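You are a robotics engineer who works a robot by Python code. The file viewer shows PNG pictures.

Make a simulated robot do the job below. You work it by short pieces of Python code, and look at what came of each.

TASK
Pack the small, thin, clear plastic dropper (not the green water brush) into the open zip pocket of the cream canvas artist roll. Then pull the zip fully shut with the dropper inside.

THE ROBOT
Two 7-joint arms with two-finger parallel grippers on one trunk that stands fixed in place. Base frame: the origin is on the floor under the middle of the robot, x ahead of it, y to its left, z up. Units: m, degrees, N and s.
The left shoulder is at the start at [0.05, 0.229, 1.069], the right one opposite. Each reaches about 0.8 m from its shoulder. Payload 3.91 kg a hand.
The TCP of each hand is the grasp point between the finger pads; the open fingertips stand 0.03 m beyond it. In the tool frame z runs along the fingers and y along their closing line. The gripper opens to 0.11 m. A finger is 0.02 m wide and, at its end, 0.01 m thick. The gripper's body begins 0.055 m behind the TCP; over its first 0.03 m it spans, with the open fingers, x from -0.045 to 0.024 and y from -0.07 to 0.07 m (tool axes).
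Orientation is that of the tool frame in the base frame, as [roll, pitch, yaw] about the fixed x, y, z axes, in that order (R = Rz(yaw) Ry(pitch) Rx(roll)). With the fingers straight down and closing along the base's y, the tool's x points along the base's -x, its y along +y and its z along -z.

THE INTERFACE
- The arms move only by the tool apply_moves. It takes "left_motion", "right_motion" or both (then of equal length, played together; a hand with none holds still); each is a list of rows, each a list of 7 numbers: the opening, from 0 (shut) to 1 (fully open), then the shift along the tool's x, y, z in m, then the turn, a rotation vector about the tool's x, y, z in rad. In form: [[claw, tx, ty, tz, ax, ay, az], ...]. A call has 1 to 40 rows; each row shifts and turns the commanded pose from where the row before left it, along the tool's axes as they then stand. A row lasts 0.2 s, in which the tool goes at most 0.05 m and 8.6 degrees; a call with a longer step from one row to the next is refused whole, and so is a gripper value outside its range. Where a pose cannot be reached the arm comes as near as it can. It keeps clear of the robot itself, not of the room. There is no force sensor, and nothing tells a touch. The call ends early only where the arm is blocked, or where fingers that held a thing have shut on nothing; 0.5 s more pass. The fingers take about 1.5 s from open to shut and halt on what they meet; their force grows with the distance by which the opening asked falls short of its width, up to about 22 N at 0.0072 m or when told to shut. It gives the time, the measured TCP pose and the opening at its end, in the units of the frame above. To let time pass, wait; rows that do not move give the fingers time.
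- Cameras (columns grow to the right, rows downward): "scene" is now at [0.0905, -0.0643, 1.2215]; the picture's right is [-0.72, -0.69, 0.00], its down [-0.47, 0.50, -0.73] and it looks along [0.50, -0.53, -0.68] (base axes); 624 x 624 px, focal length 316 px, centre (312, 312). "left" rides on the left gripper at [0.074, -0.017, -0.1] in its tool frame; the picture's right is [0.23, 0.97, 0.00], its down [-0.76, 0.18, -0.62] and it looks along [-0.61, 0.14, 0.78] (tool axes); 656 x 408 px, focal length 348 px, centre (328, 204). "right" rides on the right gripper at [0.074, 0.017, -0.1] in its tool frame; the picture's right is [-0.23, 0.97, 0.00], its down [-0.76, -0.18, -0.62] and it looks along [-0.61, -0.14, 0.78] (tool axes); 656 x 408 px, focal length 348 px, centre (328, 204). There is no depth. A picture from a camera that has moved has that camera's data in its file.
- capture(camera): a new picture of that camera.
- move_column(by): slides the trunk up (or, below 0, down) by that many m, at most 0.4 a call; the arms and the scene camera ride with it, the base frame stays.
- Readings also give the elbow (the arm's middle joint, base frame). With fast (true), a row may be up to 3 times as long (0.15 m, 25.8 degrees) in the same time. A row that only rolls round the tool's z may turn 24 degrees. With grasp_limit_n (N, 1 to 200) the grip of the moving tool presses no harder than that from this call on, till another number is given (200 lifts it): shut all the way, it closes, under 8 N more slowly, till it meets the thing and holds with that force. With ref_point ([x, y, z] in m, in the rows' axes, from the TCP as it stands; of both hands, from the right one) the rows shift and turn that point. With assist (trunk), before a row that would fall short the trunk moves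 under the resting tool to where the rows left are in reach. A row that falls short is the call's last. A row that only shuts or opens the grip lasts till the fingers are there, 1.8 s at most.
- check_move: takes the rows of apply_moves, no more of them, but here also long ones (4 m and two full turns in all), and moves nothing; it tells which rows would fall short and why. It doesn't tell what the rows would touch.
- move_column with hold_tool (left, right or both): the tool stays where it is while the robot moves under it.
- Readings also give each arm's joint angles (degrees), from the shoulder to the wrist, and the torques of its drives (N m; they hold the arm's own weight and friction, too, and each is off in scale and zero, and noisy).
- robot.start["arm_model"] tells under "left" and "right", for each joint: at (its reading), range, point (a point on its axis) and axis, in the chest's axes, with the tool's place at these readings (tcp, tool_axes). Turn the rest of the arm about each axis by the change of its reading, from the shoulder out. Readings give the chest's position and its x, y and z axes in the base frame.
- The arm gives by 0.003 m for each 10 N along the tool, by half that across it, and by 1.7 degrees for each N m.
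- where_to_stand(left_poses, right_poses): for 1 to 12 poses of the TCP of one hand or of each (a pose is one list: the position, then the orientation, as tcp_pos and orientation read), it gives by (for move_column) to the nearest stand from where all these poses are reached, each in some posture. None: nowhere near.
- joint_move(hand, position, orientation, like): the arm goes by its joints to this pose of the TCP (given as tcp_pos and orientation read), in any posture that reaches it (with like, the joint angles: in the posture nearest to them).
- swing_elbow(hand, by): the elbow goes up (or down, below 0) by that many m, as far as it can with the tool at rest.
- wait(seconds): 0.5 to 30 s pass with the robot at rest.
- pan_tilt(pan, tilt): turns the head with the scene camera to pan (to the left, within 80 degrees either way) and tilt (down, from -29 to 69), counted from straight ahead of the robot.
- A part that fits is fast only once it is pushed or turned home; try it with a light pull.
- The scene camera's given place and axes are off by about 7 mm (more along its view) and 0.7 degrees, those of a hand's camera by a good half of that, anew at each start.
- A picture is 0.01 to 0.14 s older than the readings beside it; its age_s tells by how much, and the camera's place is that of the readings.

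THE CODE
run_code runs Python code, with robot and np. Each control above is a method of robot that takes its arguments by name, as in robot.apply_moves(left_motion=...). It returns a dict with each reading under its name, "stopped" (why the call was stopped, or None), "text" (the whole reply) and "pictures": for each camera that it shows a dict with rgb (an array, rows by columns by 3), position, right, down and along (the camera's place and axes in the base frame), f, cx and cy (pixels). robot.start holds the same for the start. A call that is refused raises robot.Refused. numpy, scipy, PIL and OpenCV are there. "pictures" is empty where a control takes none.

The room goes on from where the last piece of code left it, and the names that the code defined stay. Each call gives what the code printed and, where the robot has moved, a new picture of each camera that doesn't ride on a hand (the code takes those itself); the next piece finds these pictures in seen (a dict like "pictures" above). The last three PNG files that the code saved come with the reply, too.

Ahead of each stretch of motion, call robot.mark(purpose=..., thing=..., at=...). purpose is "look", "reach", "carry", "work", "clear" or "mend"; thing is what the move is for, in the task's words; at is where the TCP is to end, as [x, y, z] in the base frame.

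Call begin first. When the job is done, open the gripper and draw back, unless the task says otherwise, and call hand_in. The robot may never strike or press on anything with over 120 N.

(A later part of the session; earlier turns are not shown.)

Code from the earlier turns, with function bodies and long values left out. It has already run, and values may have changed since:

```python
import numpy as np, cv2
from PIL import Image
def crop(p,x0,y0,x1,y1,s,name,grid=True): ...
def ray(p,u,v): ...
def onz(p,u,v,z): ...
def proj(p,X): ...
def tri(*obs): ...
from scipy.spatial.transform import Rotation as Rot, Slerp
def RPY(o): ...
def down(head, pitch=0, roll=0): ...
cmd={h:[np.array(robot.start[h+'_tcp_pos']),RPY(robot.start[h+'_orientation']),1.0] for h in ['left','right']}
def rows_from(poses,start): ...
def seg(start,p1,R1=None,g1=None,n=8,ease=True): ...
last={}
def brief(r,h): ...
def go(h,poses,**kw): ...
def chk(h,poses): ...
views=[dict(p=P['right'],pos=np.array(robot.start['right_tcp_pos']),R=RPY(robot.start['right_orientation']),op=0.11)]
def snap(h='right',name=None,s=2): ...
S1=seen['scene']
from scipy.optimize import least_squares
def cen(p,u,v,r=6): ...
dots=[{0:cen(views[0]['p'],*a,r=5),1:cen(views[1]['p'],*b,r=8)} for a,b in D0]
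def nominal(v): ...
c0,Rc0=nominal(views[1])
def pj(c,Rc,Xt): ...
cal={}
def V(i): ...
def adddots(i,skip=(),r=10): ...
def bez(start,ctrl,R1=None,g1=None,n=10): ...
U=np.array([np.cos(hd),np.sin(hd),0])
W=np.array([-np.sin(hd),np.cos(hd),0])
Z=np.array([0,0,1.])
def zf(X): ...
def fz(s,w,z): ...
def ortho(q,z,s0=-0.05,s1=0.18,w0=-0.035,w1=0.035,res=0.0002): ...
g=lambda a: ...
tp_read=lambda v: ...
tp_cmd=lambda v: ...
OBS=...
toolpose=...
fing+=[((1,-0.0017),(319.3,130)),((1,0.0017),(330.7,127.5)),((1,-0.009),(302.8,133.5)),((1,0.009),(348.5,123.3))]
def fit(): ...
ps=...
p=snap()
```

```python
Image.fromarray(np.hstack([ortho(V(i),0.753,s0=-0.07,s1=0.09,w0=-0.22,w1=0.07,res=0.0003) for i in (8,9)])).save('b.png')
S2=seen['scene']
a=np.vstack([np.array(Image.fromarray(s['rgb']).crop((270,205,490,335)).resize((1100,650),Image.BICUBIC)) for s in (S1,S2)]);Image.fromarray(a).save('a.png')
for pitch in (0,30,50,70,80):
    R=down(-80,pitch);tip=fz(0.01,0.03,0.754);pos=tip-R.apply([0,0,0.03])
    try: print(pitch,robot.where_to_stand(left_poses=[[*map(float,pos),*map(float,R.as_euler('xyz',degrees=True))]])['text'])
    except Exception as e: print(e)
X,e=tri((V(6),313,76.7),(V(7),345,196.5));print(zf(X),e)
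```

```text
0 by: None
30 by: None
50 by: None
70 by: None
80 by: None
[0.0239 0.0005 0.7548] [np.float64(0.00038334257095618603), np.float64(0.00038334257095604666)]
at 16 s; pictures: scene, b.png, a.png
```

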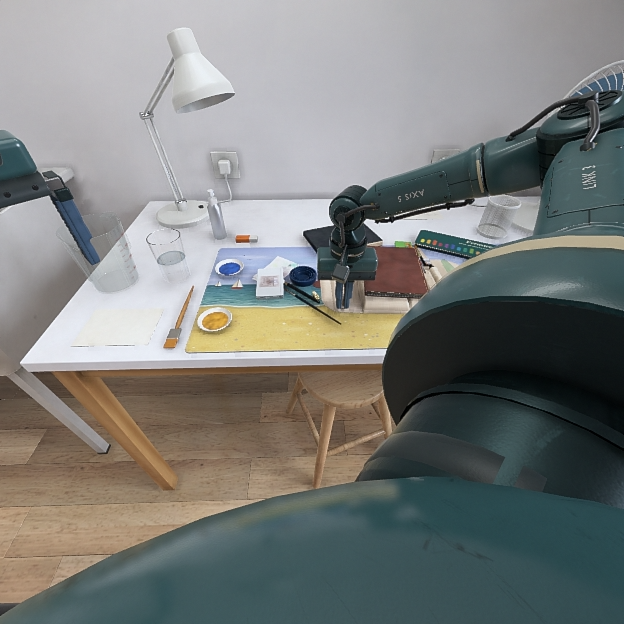

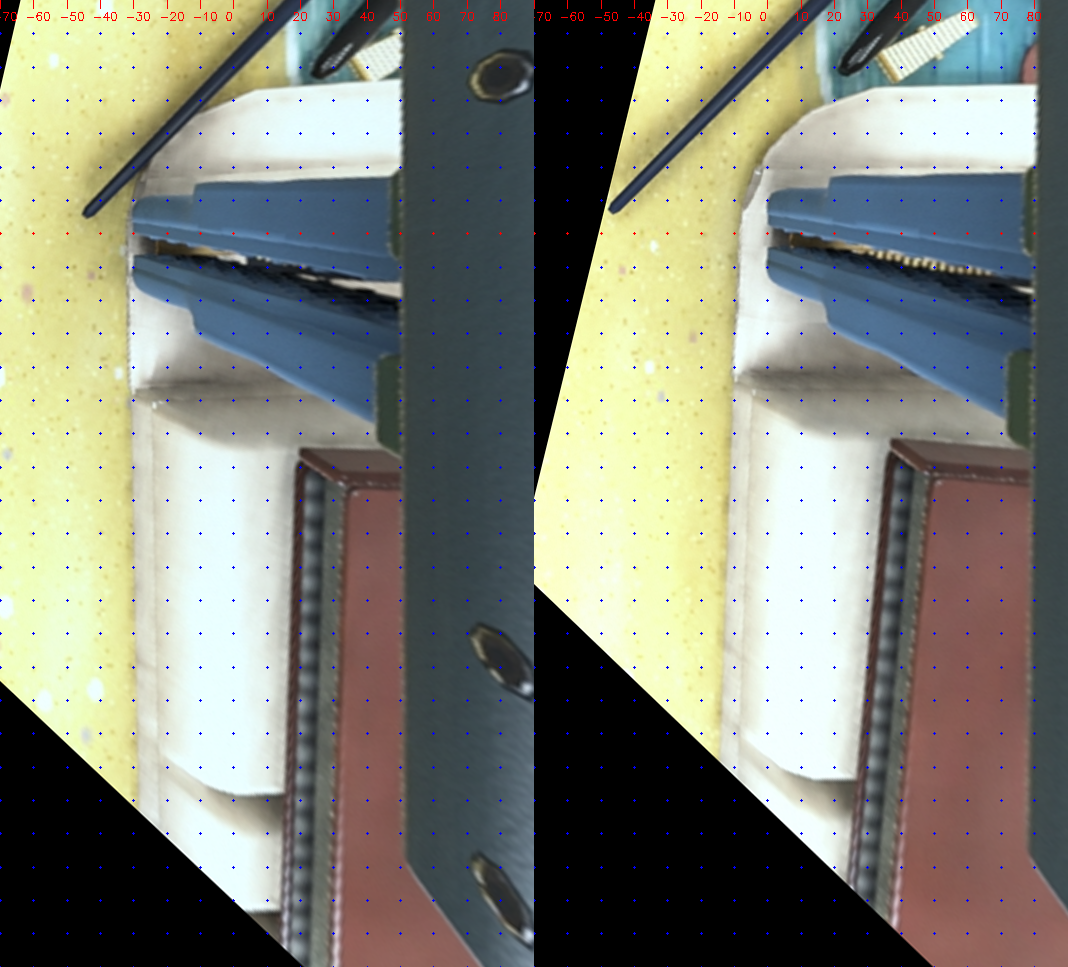

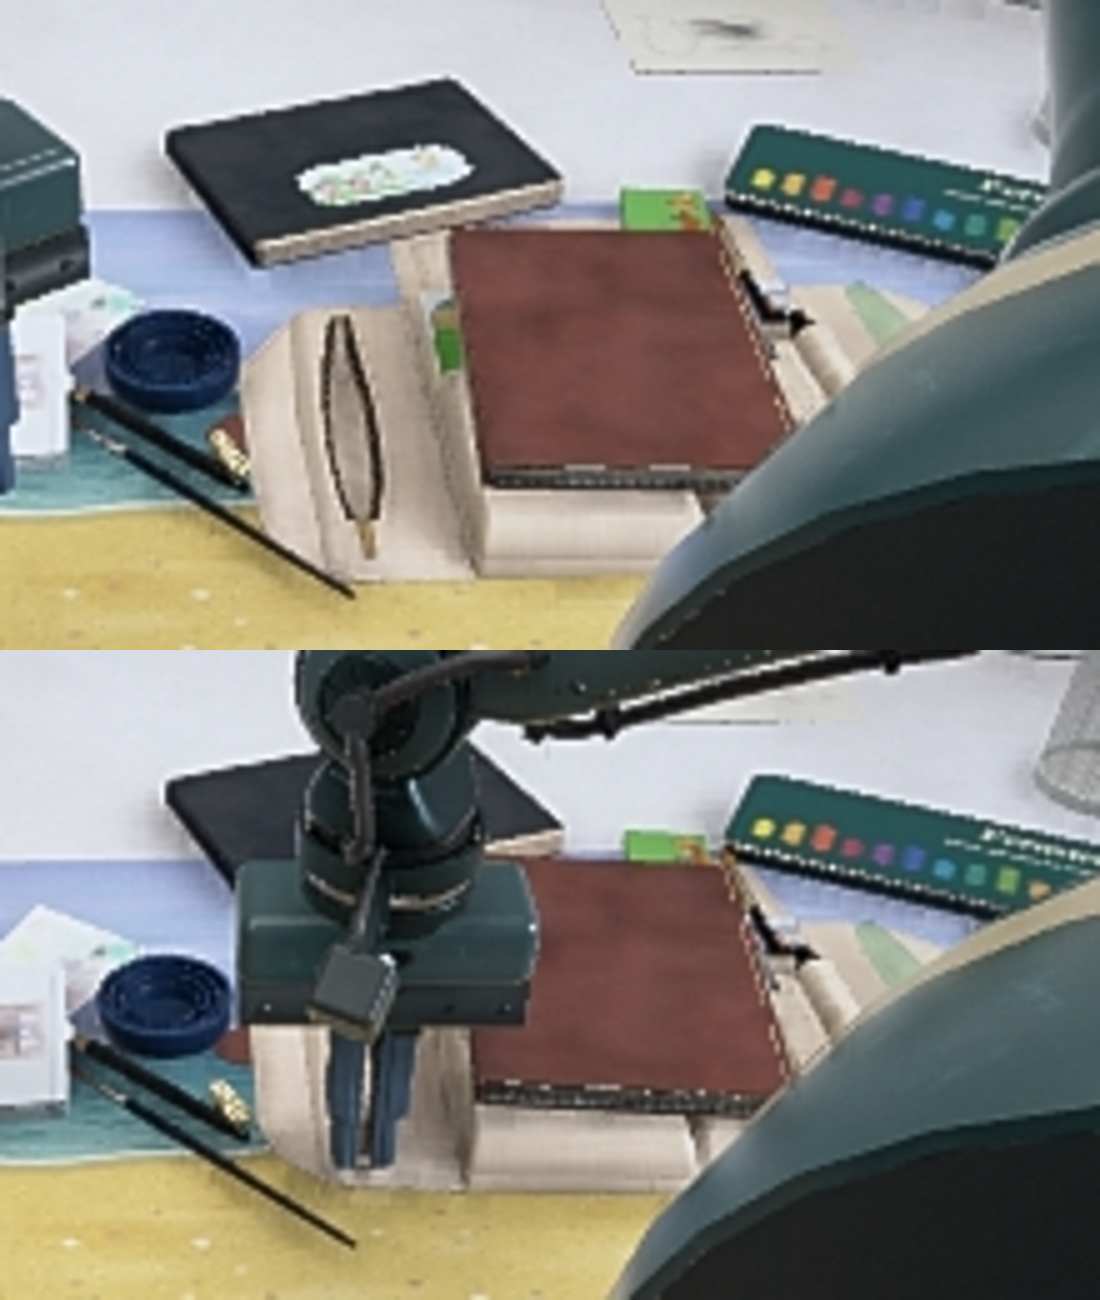

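```python
AM=robot.start['arm_model']['right']
def fk(q):
    pts=np.array(AM['point']);ax=np.array(AM['axis']);tcp=np.array(AM['tcp'])
    for i in range(7):
        R=Rot.from_rotvec(ax[i]*np.radians(q[i]-AM['at'][i]));o=pts[i].copy()
        pts[i+1:]=R.apply(pts[i+1:]-o)+o if i<6 else pts[i+1:]
        if i<6: ax[i+1:]=R.apply(ax[i+1:])
        tcp=R.apply(tcp-o)+o
    return pts,ax,tcp
free=[([-41.1,83.2,70.9,131.9,-73.2,115.2,-140.3],[6.18,8.76,5.99,-2.77,-0.05,0.01,0.02]),
([-52.0,128.6,38.9,106.6,-71.9,65.9,-127.7],[16.77,4.89,7.39,-2.93,-0.17,-0.09,-0.01]),
([-62.1,133.0,37.1,102.5,-75.8,56.3,-125.7],[17.76,3.56,6.32,-2.41,-0.13,-0.09,0.08]),
([-49.6,110.4,24.0,86.2,-73.4,64.3,-129.1],[14.23,8.3,6.72,-3.72,-0.06,-0.04,-0.07]),
([-53.8,111.4,23.7,86.2,-73.2,59.8,-128.6],[13.9,8.3,6.83,-2.94,-0.09,0,0.05]),
([-38.2,99.7,18.3,106.0,-88.1,68.3,-113.8],[11.43,9.7,7.21,-1.36,-0.16,0.06,0.06])]
def greg(q):
    pts,ax,tcp=fk(q);M=np.zeros((7,2))
    for k,(X,n) in enumerate([(pts[3],3),(pts[5]+0.3*(tcp-pts[5])*0.15,7)]):
        for j in range(n): M[j,k]=ax[j]@np.cross(X-pts[j],[0,0,9.81])
    return M
m=np.linalg.lstsq(np.vstack([greg(q) for q,t in free]),np.concatenate([t for q,t in free]),rcond=None)[0];print(m)
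Rz=np.array([t-greg(q)@m for q,t in free]);print(Rz);bias=Rz.mean(0)
def wrench(q,t):
    pts,ax,tcp=fk(q);tip=tcp-[0,0,0.03];d=np.array(t)-greg(q)@m-bias
    J=np.array([[*(np.cross(ax[j],tip-pts[j])@np.c_[U,W,Z]),ax[j][2]] for j in range(7)]);w=1/np.array([.6,.6,.5,.5,.07,.07,.07])
    f=np.linalg.lstsq(J*w[:,None],d*w,rcond=None)[0];print('force on the thing s,w,z, Mz',f,'res',d-J@f)
wrench([-64.9,133.9,36.1,101.9,-77.6,53.0,-124.1],[16.2,4.08,5.84,-2.37,-0.03,-0.08,-0.01])
wrench([-39.8,99.4,17.3,106.8,-89.5,65.9,-112.9],[10.42,9.89,7.02,-1.85,-0.06,0.08,0.06])
wr=lambda:wrench(last['r']['right_joint angles'],last['r']['right_joint torques'])
wr()
a=np.hstack([np.array(Image.fromarray(views[i]['p']['rgb']).crop((290,100,370,230)).resize((640,1040),Image.BICUBIC)) for i in (8,9)]);Image.fromarray((255*(a/255)**0.7).astype('u1')).save('a.png')
```

```text
[2.4817 2.9096]
[[ 0.2985 -0.2054 -0.7773 -0.7703 -0.0504  0.01    0.02  ]
 [ 1.4831  0.1891 -0.8033 -0.3062 -0.1716 -0.0899 -0.01  ]
 [ 1.3801  0.2289 -1.3685 -0.3478 -0.1305 -0.0902  0.08  ]
 [ 1.1393 -1.4715 -1.5478 -1.2873 -0.0611 -0.0397 -0.07  ]
 [ 0.6799 -0.5126 -1.0853 -0.5169 -0.0906  0.0002  0.05  ]
 [ 1.056  -1.2045 -1.5708 -0.8714 -0.1601  0.0607  0.06  ]]
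force on the thing s,w,z, Mz [-0.6344  0.3418 -2.5828  0.0475] res [-0.1965  1.4685  0.032  -0.3016 -0.0037  0.0182  0.0158]
force on the thing s,w,z, Mz [-0.1624 -0.4542 -1.2389 -0.0636] res [-0.2503  0.0815  0.1269 -0.7982  0.0296 -0.0011 -0.0253]
force on the thing s,w,z, Mz [ 5.1315 -2.1441  0.5259  0.3549] res [ 0.5959 -0.757  -0.2049 -0.2161  0.011  -0.0031 -0.0168]
at 16 s; pictures: a.png
```

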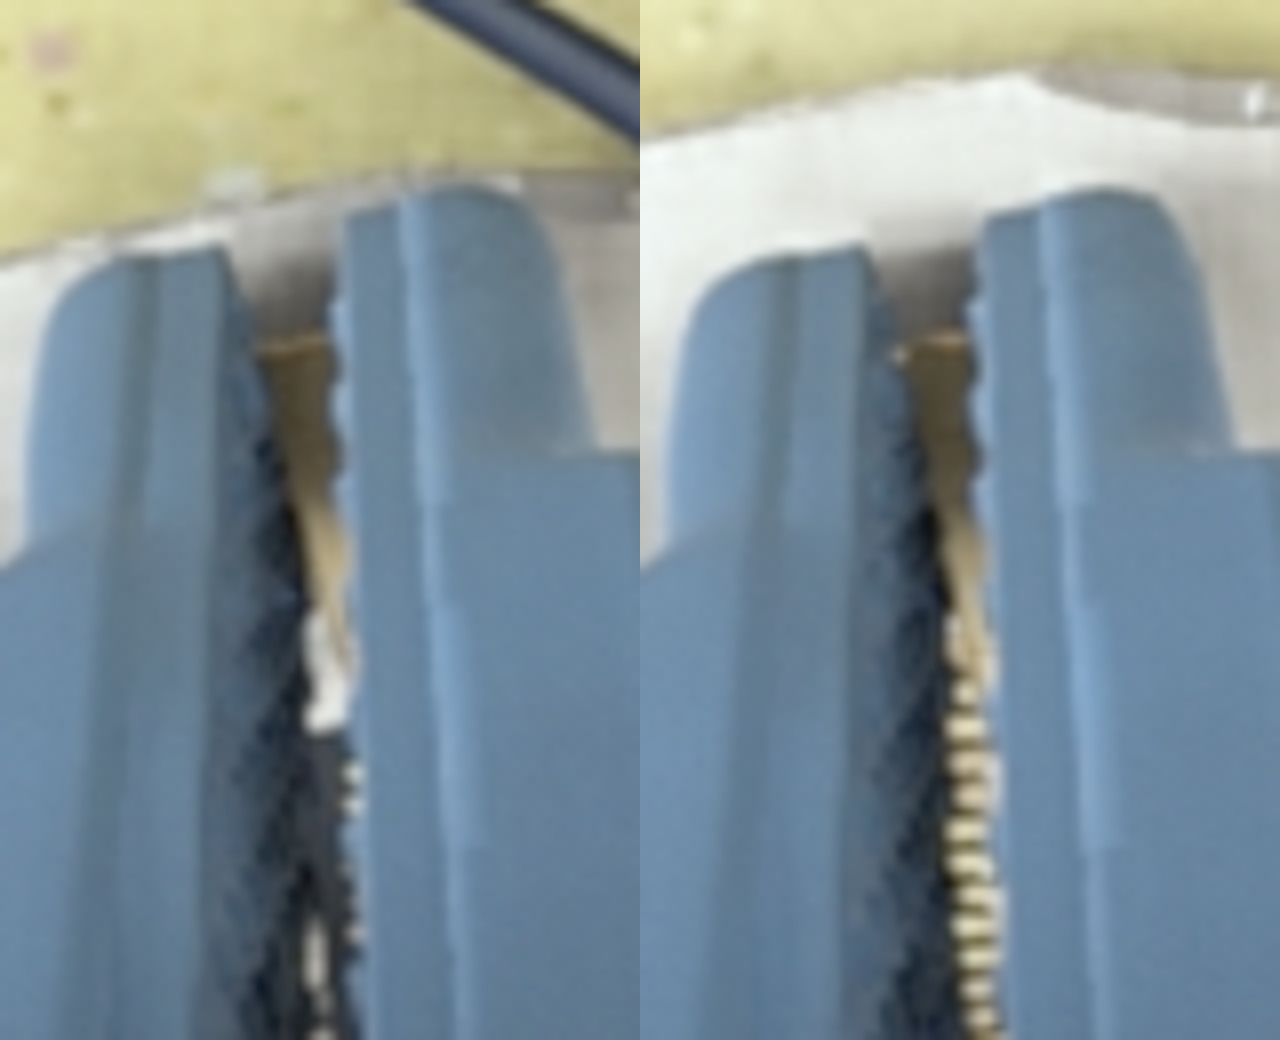

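```python
robot.mark(purpose='mend',thing='zip pull tab',at=[float(x) for x in fz(0.021,-0.001,0.790)])
ps=[[fz(0.0063,-0.0005,0.7900),down(-47.5),0.0],[fz(0.0063,-0.0005,0.7900),down(-47.5),0.125]]
ps+=seg(ps[-1],fz(0.021,-0.001,0.7912),down(-49),n=3)
go('right',ps)
print(zf(last['r']['right_tcp_pos']));wr()
p=snap()
crop(p,270,70,390,230,7,'a.png')
Image.fromarray(np.vstack([ortho(V(-1),z,s0=-0.03,s1=0.09,w0=-0.025,w1=0.025,res=0.0001) for z in (0.7585,0.762)])).save('b.png')
```

```text
right t 17.6 stopped None pos [0.3971, -0.4839, 0.7913] ori [179.7, 0.0, 131.1] open 0.0137 
 q [-46.8, 106.5, 20.4, 95.5, -80.0, 61.7, -118.6] 
 tq [12.02, 9.72, 7.36, -2.75, 0.05, 0.11, 0.09] elbow [0.1346, -0.5212, 1.1205] chest [-0.0006, -0.0007, 1.0685]
 cmd [ 0.3964 -0.485   0.7912] [180.   0. 131.]
[0.0207 0.0003 0.7913]
force on the thing s,w,z, Mz [-0.7467 -0.2436  0.2367 -0.0842] res [-0.7255  0.4079  0.3181 -0.656   0.0213  0.0043 -0.0159]
view 10
at 18 s; pictures: scene, right.png, a.png, b.png
```

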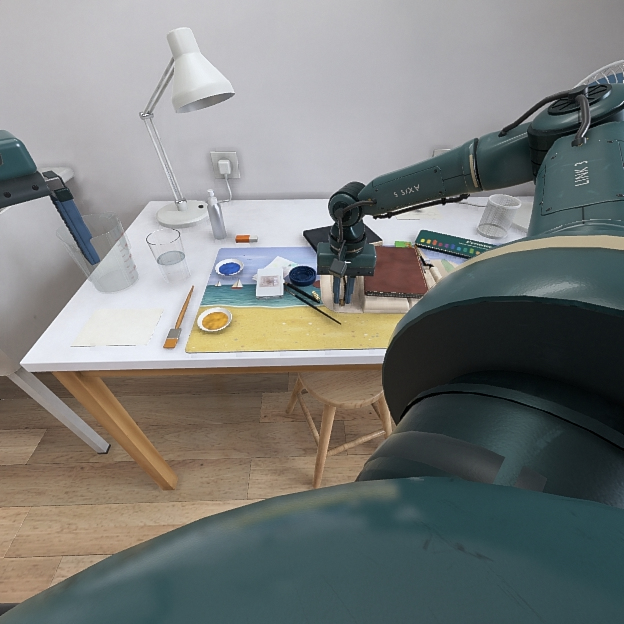

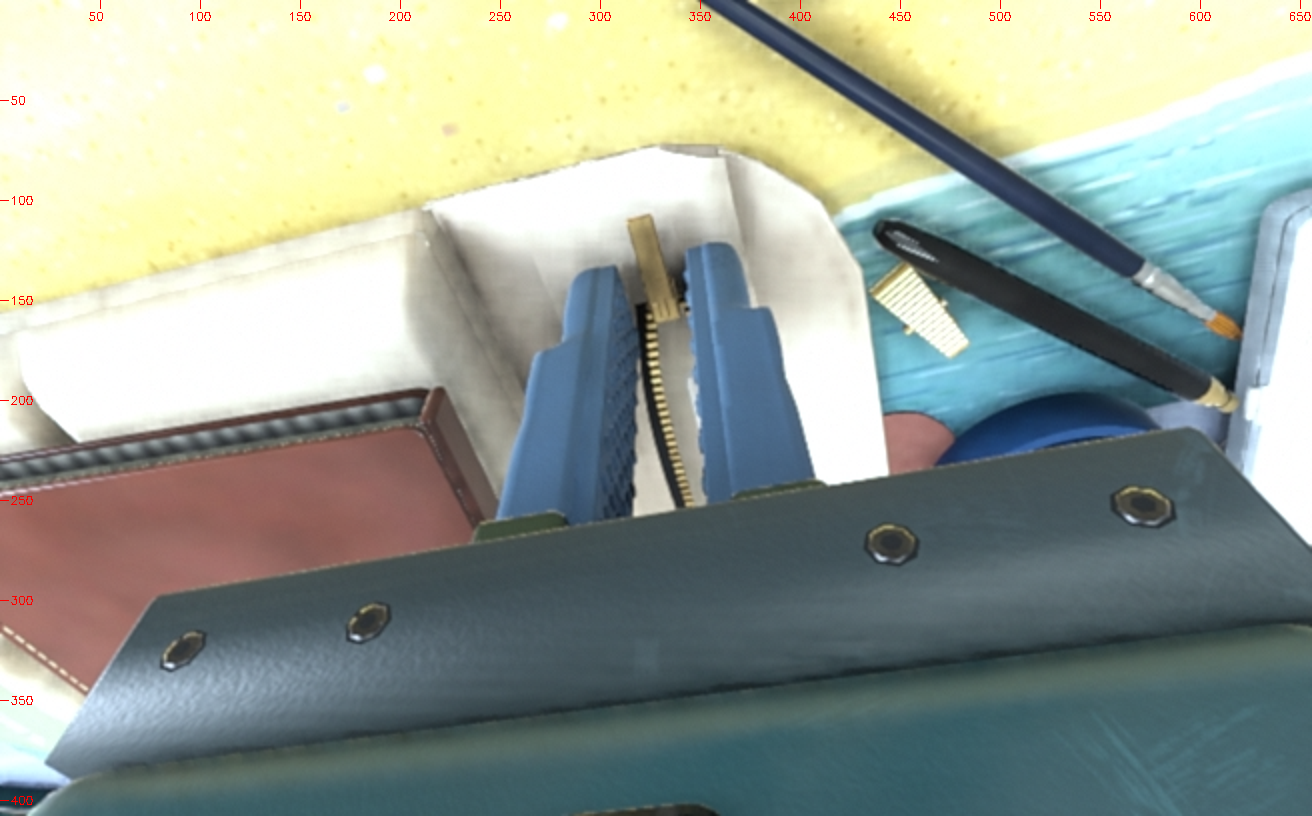

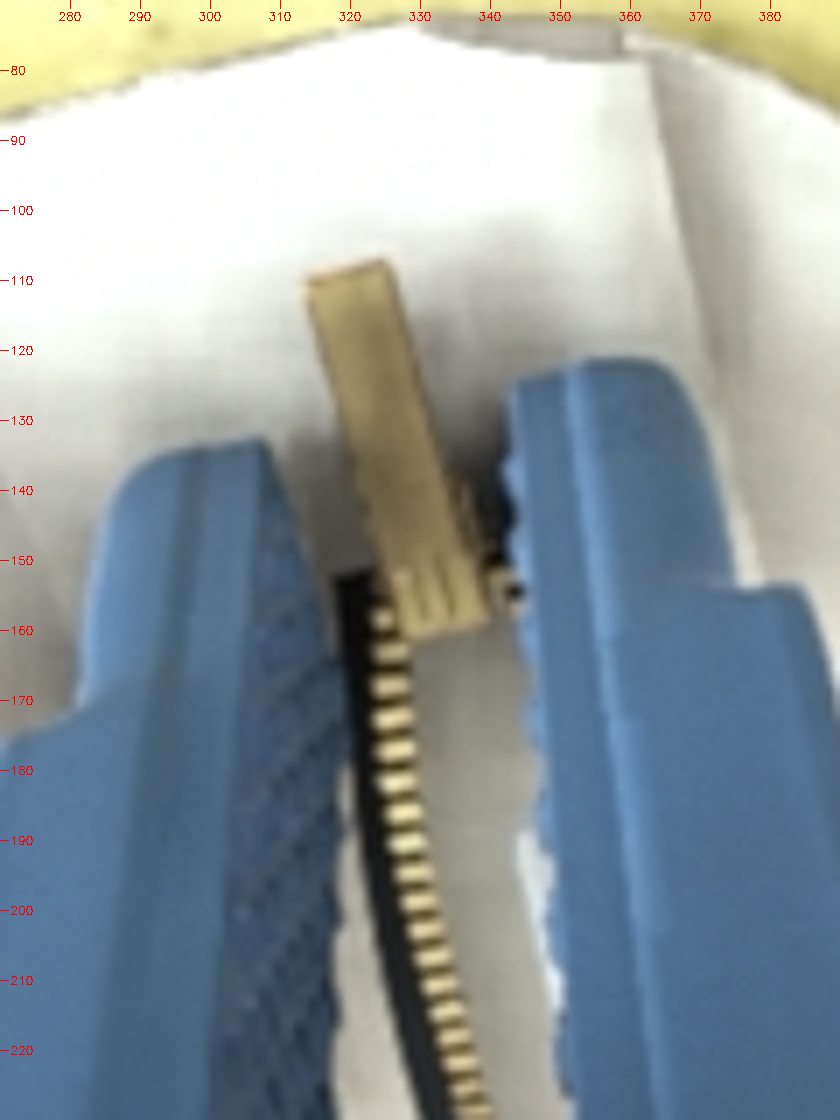

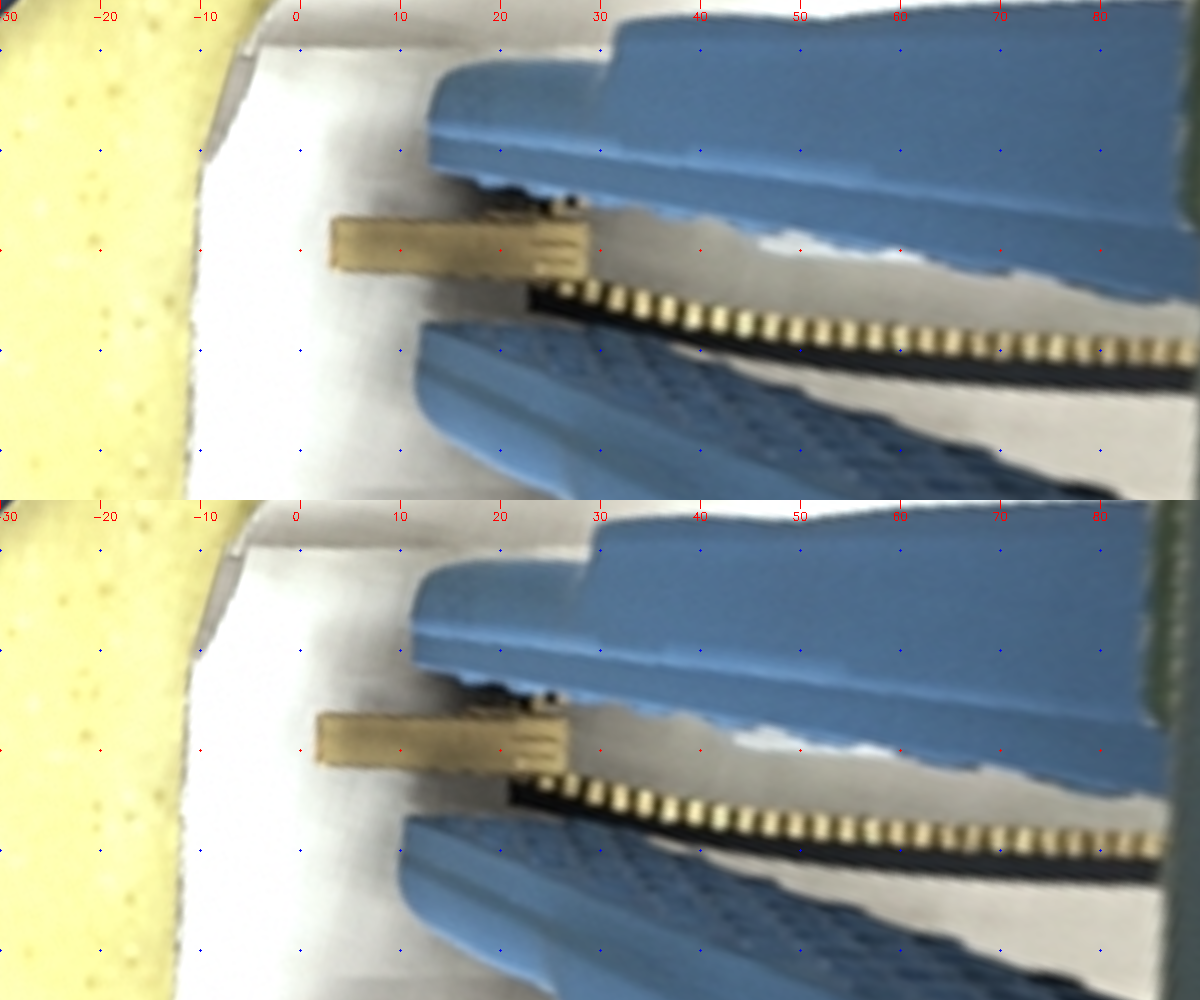

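```python
ps=[[fz(0.021,0.0003,0.7900),down(-49.1),0.125],[fz(0.021,0.0003,0.7900),down(-49.1),0.0],[fz(0.021,0.0003,0.7885),down(-49.1),0.0],[fz(0.021,0.0003,0.7873),down(-49.1),0.0]]
go('right',ps)
print(zf(last['r']['right_tcp_pos']));wr()
p=snap()
crop(p,270,70,390,230,7,'a.png')
```

```text
right t 18.6 stopped None pos [0.3984, -0.4847, 0.7895] ori [180.0, -0.1, 131.2] open 0.0057 
 q [-47.5, 107.0, 20.5, 95.3, -79.8, 61.3, -118.6] 
 tq [10.5, 9.49, 7.15, -1.91, 0.43, -0.72, 0.06] elbow [0.1331, -0.5209, 1.1201] chest [-0.0011, -0.0006, 1.0686]
 cmd [ 0.3973 -0.4841  0.7873] [180.    0.  130.9]
[0.0222 0.0007 0.7895]
force on the thing s,w,z, Mz [-0.5004  4.0487 -6.3112 -0.0551] res [-1.0705  0.7029  0.4642 -0.804   0.0246  0.007  -0.0166]
view 11
at 19 s; pictures: scene, right.png, a.png
```

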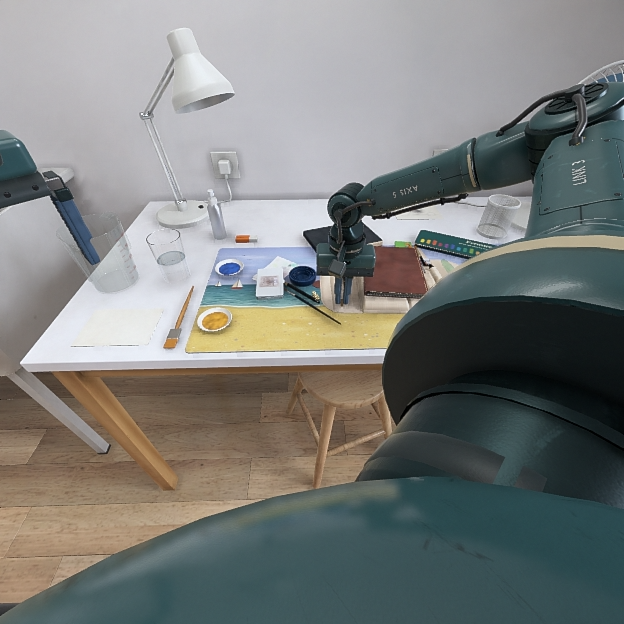

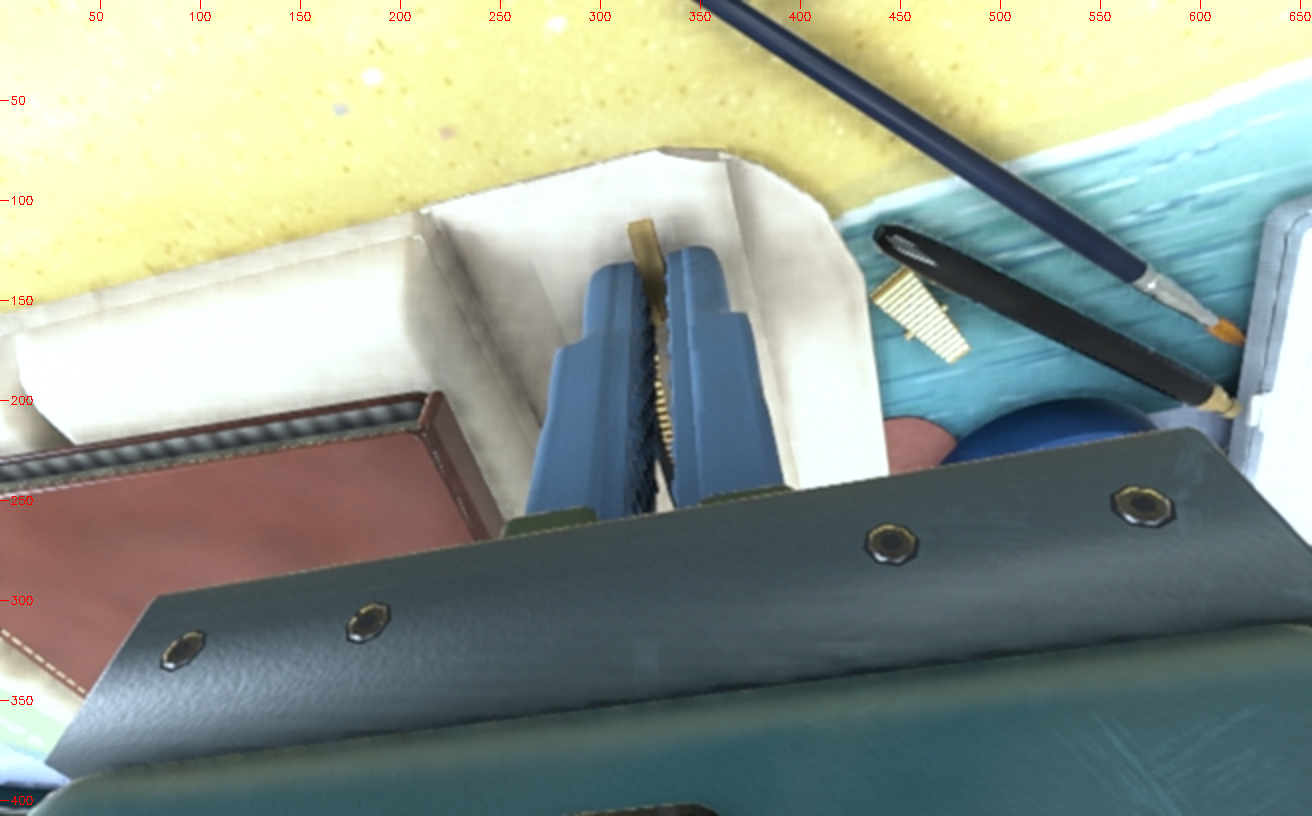

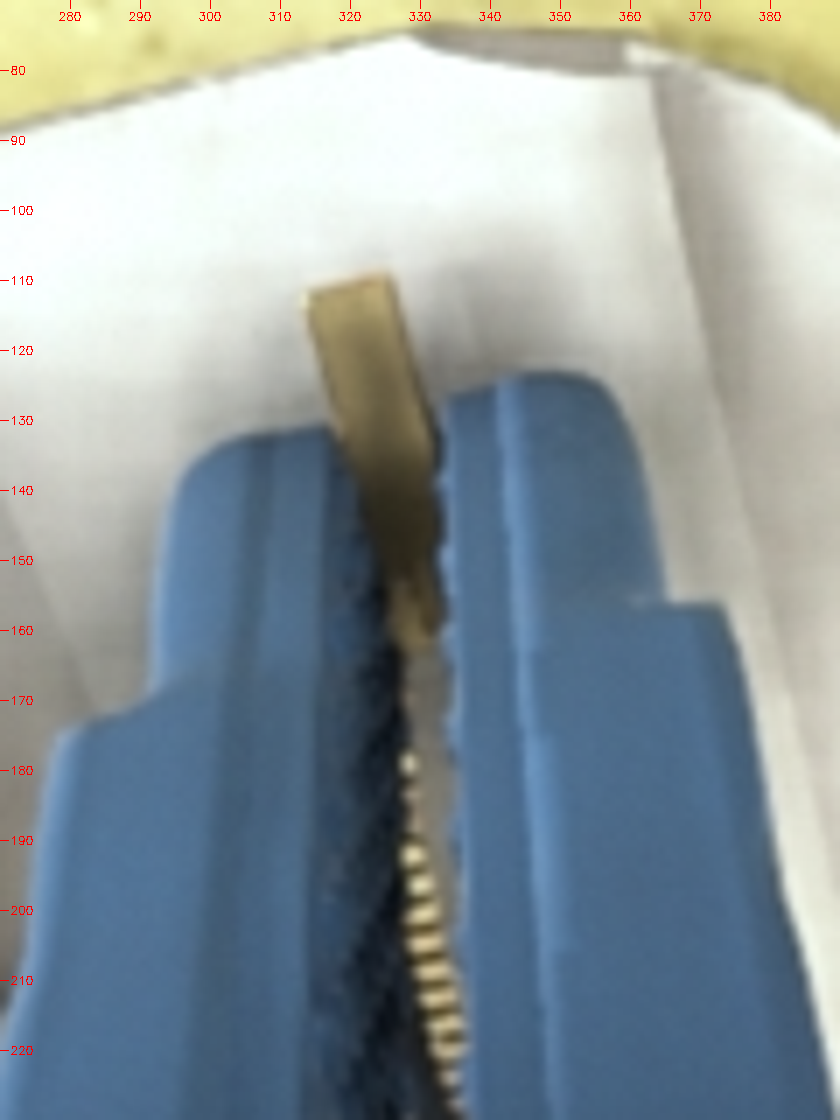

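```python
robot.mark(purpose='work',thing='zip',at=[float(x) for x in fz(0.165,-0.008,0.7895)])
k=np.tan(np.radians(-3.2))
line=lambda s,z=0.7868,dw=0:[fz(s,-0.0006+dw+k*(s-0.021),z),down(-49.2),0.0]
go('right',[line(s) for s in (0.023,0.027,0.031,0.034)])
print(zf(last['r']['right_tcp_pos']));wr()
p=snap()
Image.fromarray(np.vstack([ortho(V(i),0.7585,s0=-0.05,s1=0.18,w0=-0.05,w1=0.05) for i in (-2,-1)])).save('b.png')
```

```text
right t 19.7 stopped None pos [0.4052, -0.4946, 0.7906] ori [179.9, -0.2, 131.1] open 0.0057 
 q [-49.7, 108.5, 21.6, 91.9, -77.3, 60.7, -121.5] 
 tq [11.61, 8.88, 6.01, -1.75, -0.05, -0.62, 0.18] elbow [0.1419, -0.52, 1.1226] chest [-0.0012, -0.0004, 1.0685]
 cmd [ 0.4052 -0.4946  0.7868] [180.    0.  130.8]
[ 0.034  -0.0013  0.7906]
force on the thing s,w,z, Mz [ 1.4186  2.3113 -7.0945 -0.1298] res [-0.088   0.6118 -0.0418  0.5922 -0.0256  0.0016  0.0286]
view 12
at 20 s; pictures: scene, right.png, b.png
```

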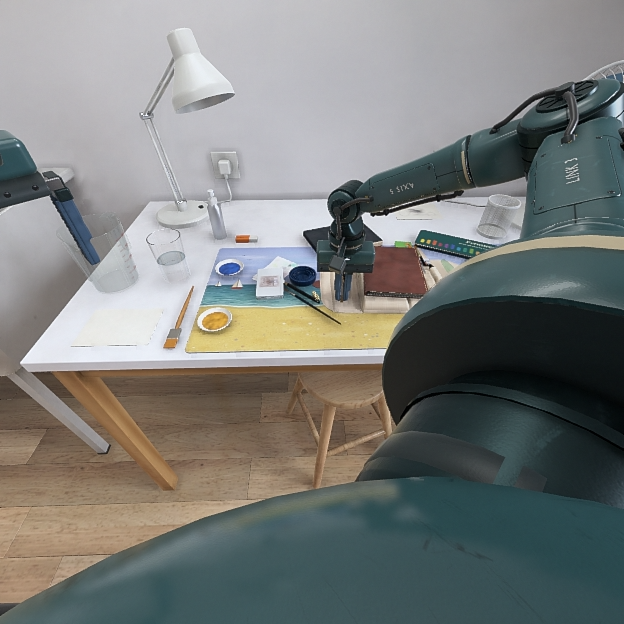

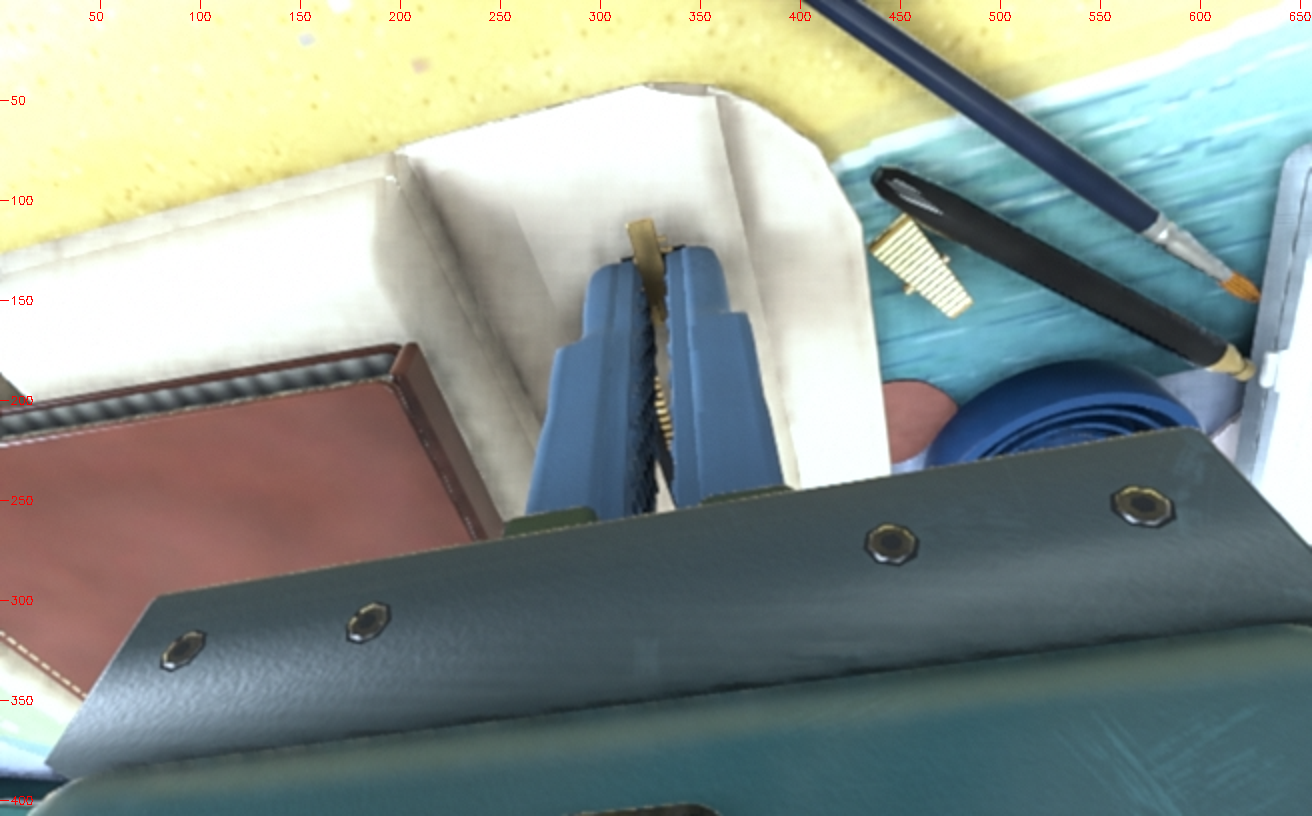

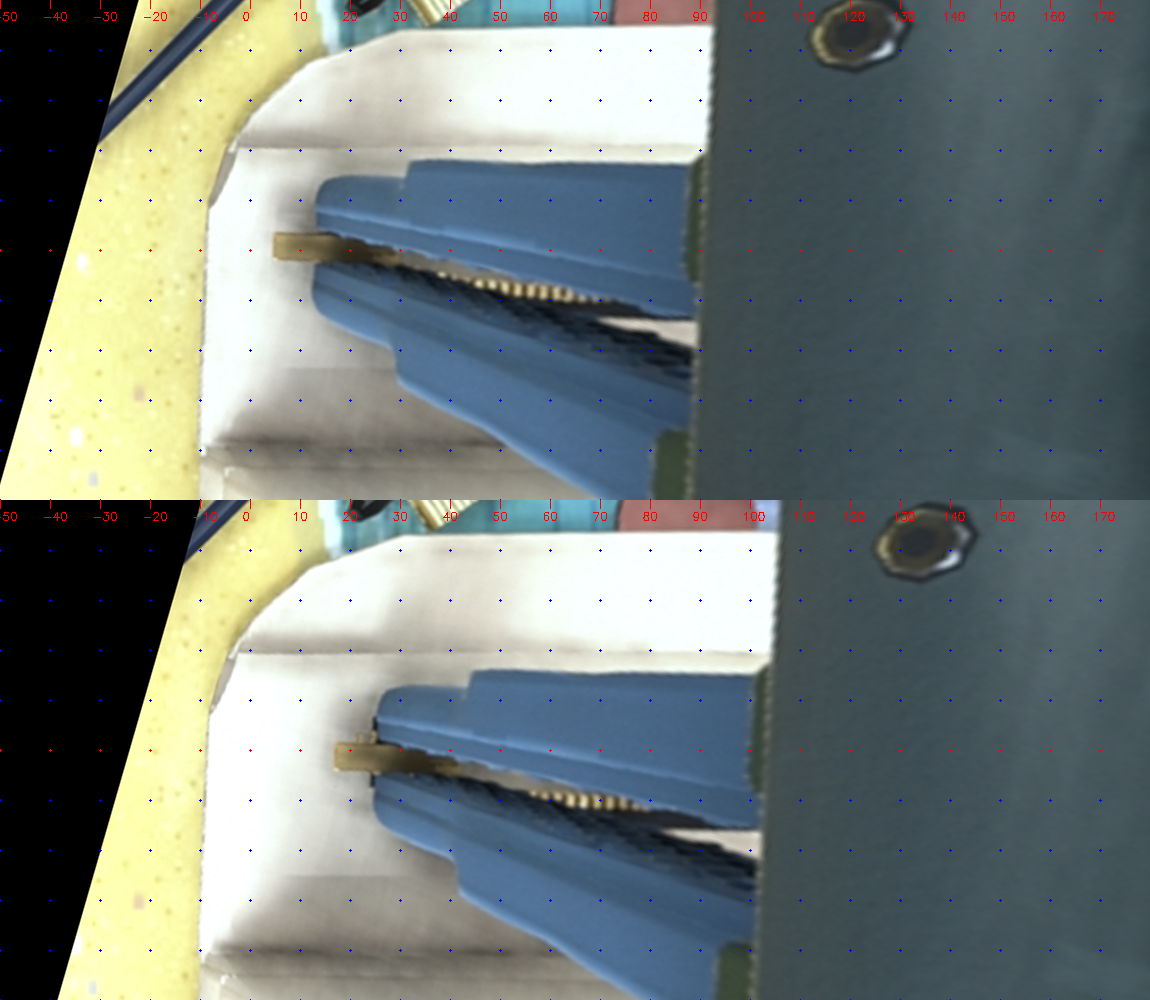

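```python
go('right',seg(cmd['right'],*line(0.155,dw=-0.0003),n=16))
print(zf(last['r']['right_tcp_pos']));wr()
p=snap()
Image.fromarray(np.vstack([ortho(V(i),0.7585,s0=-0.02,s1=0.21,w0=-0.05,w1=0.05) for i in (-2,-1)])).save('b.png')
```

```text
right t 23.2 stopped None pos [0.4772, -0.5799, 0.7903] ori [179.9, -0.2, 131.1] open 0.0057 
 q [-66.7, 135.0, 1.3, 54.5, -21.4, 54.8, -160.5] 
 tq [17.85, 5.89, 2.74, -5.97, 0.23, -0.34, 0.15] elbow [0.261, -0.4489, 1.1367] chest [0.0008, 0.0003, 1.0697]
 cmd [ 0.4841 -0.5865  0.7868] [180.    0.  130.8]
[ 0.1454 -0.0088  0.7903]
force on the thing s,w,z, Mz [ 0.7578  2.2844 -3.7763 -0.084 ] res [ 0.455  -0.0502  0.9109  0.8308 -0.0612 -0.0091  0.0447]
view 13
at 23 s; pictures: scene, right.png, b.png
```

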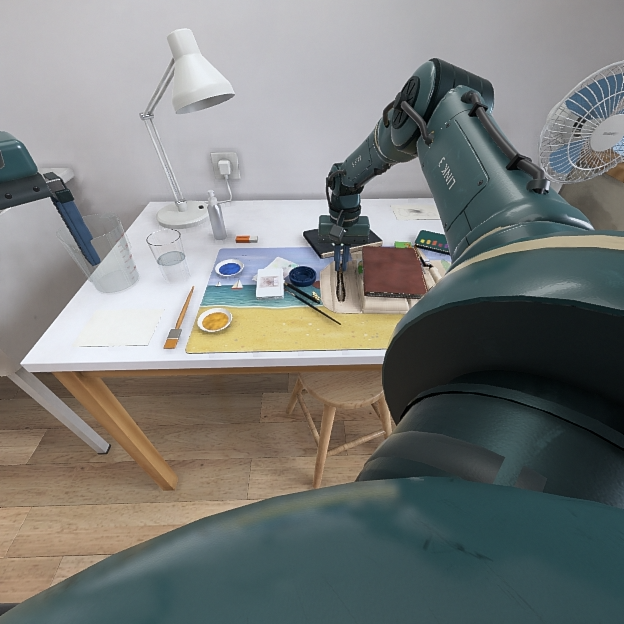

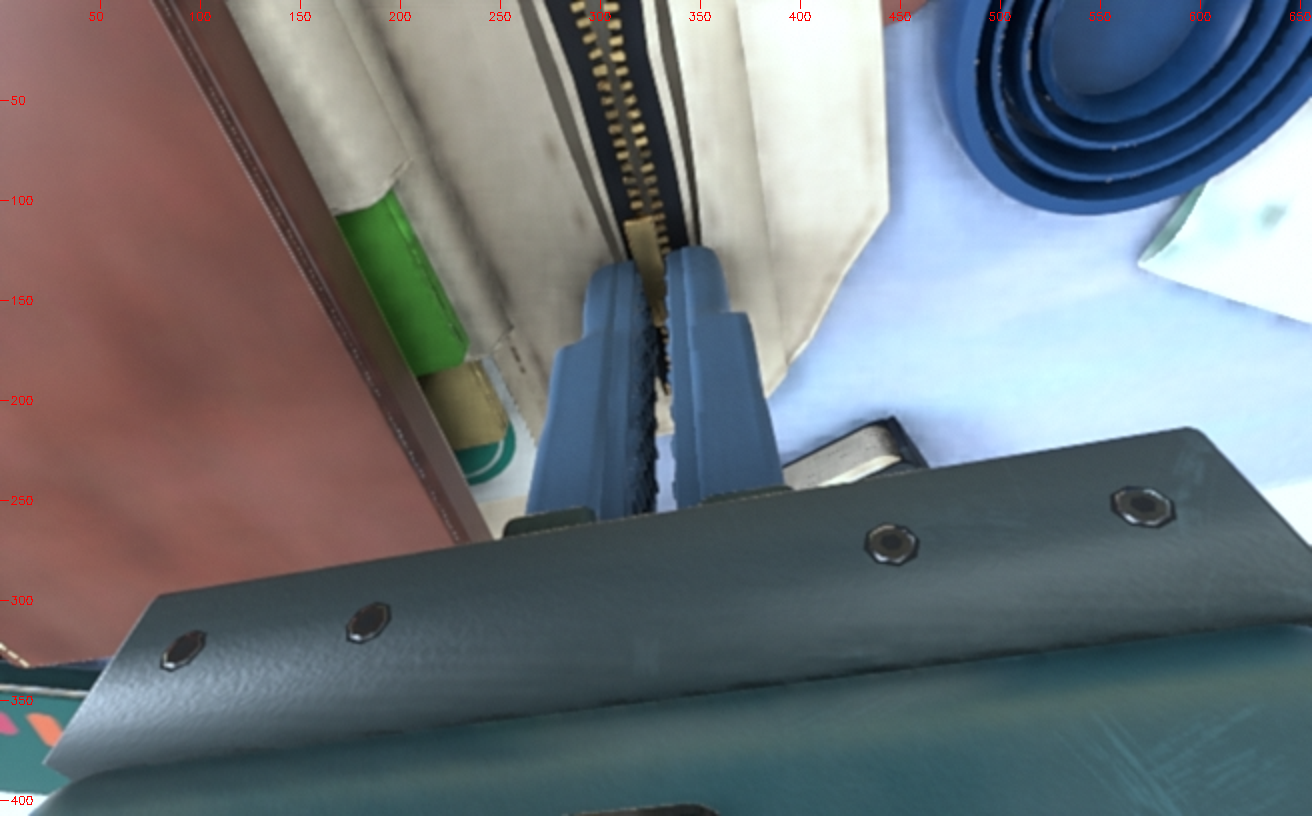

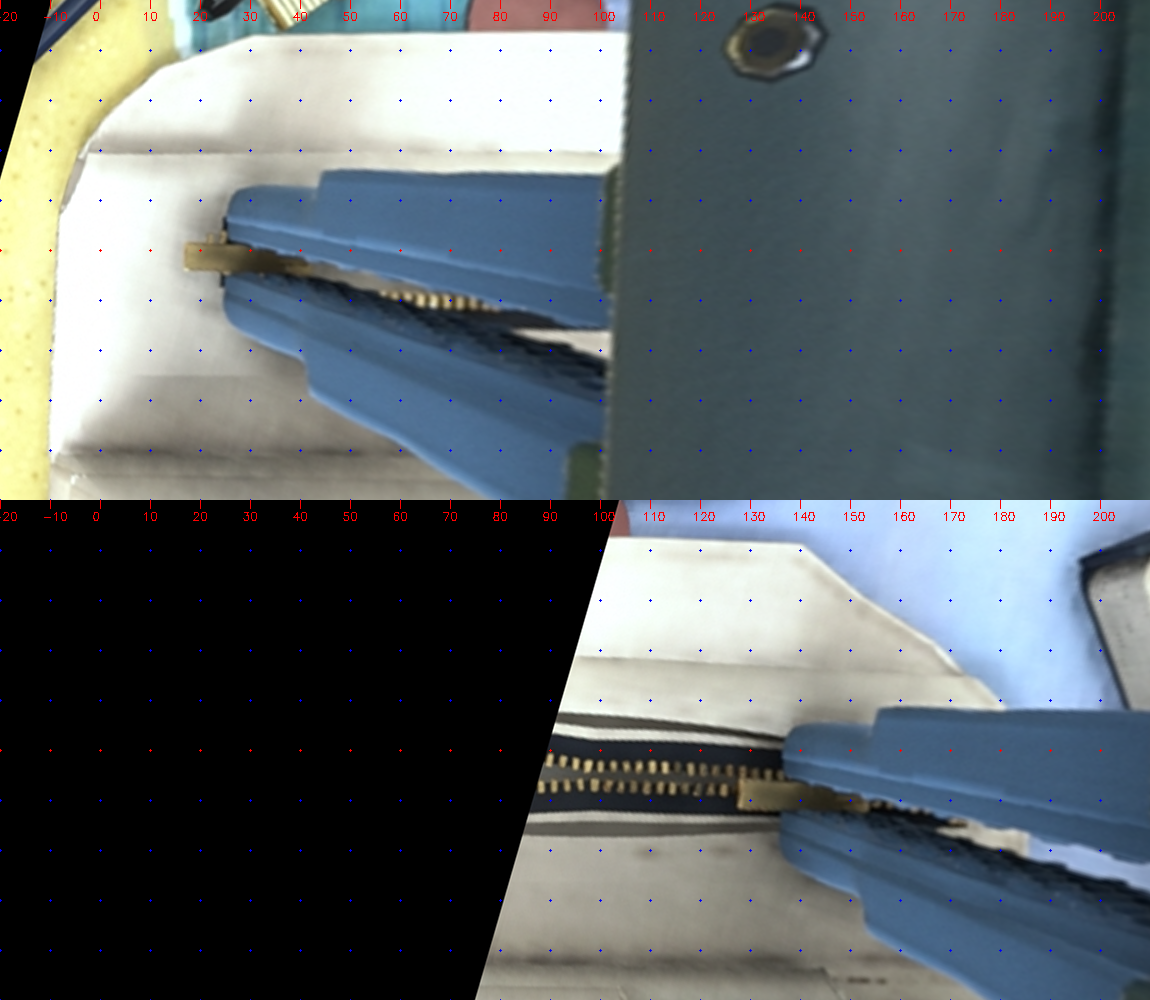

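```python
print(last['r']['text'])
r=robot.check_move(right_motion=[[0,-0.005,0,0,0,0,0]]*7);print(r['text'])
def pose6(x): return [*map(float,x[0]),*map(float,x[1].as_euler('xyz',degrees=True))]
print(robot.where_to_stand(right_poses=[pose6(line(0.145)),pose6(line(0.18)),pose6(line(0.175,0.82))])['text'])
crop(seen['scene'],300,225,400,325,10,'a.png')
```

```text
time_s: 23.2
left_tcp_pos: [0.4778, -0.0487, 1.0429]
left_orientation: [-179.9, 0.0, -179.9]
left_opening: 0.1099
left_joint angles: [95.4, -3.0, -64.5, 64.9, 83.9, -115.1, 67.8]
left_joint torques: [15.6, 0.67, 4.93, 0.54, 0.1, -0.06, -0.14]
left_elbow: [0.3581, 0.1927, 1.1051]
right_tcp_pos: [0.4772, -0.5799, 0.7903]
right_orientation: [179.9, -0.2, 131.1]
right_opening: 0.0057
right_joint angles: [-66.7, 135.0, 1.3, 54.5, -21.4, 54.8, -160.5]
right_joint torques: [17.85, 5.89, 2.74, -5.97, 0.23, -0.34, 0.15]
right_elbow: [0.261, -0.4489, 1.1367]
right hand out of reach, approached as far as the arm can: row 15 (row 15: joint 1 at its end (1 is at the shoulder); short by 0.006 m and 0.0 degrees)
right joints allow a turn about the tool's z of: [330.0, -10.0]
trunk travel left (down, up): [-0.289, 0.214]
chest position: [0.0008, 0.0003, 1.0697]
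chest axes: [[1.0, 0.0, 0.0003], [0.0, 1.0, -0.0003], [-0.0003, 0.0003, 1.0]]
head pan, tilt: [-46.4, 43.1]
right hand would fall short: row 1, 2, 3, 4, 5, 6, 7 (row 1: joint 1 at its end (1 is at the shoulder); short by 0.004 m and 0.0 degrees; another posture of the arm reaches the last pose; with assist the robot looks for a place from which the rows are in reach)
by: None
at 23 s; pictures: scene, a.png
```

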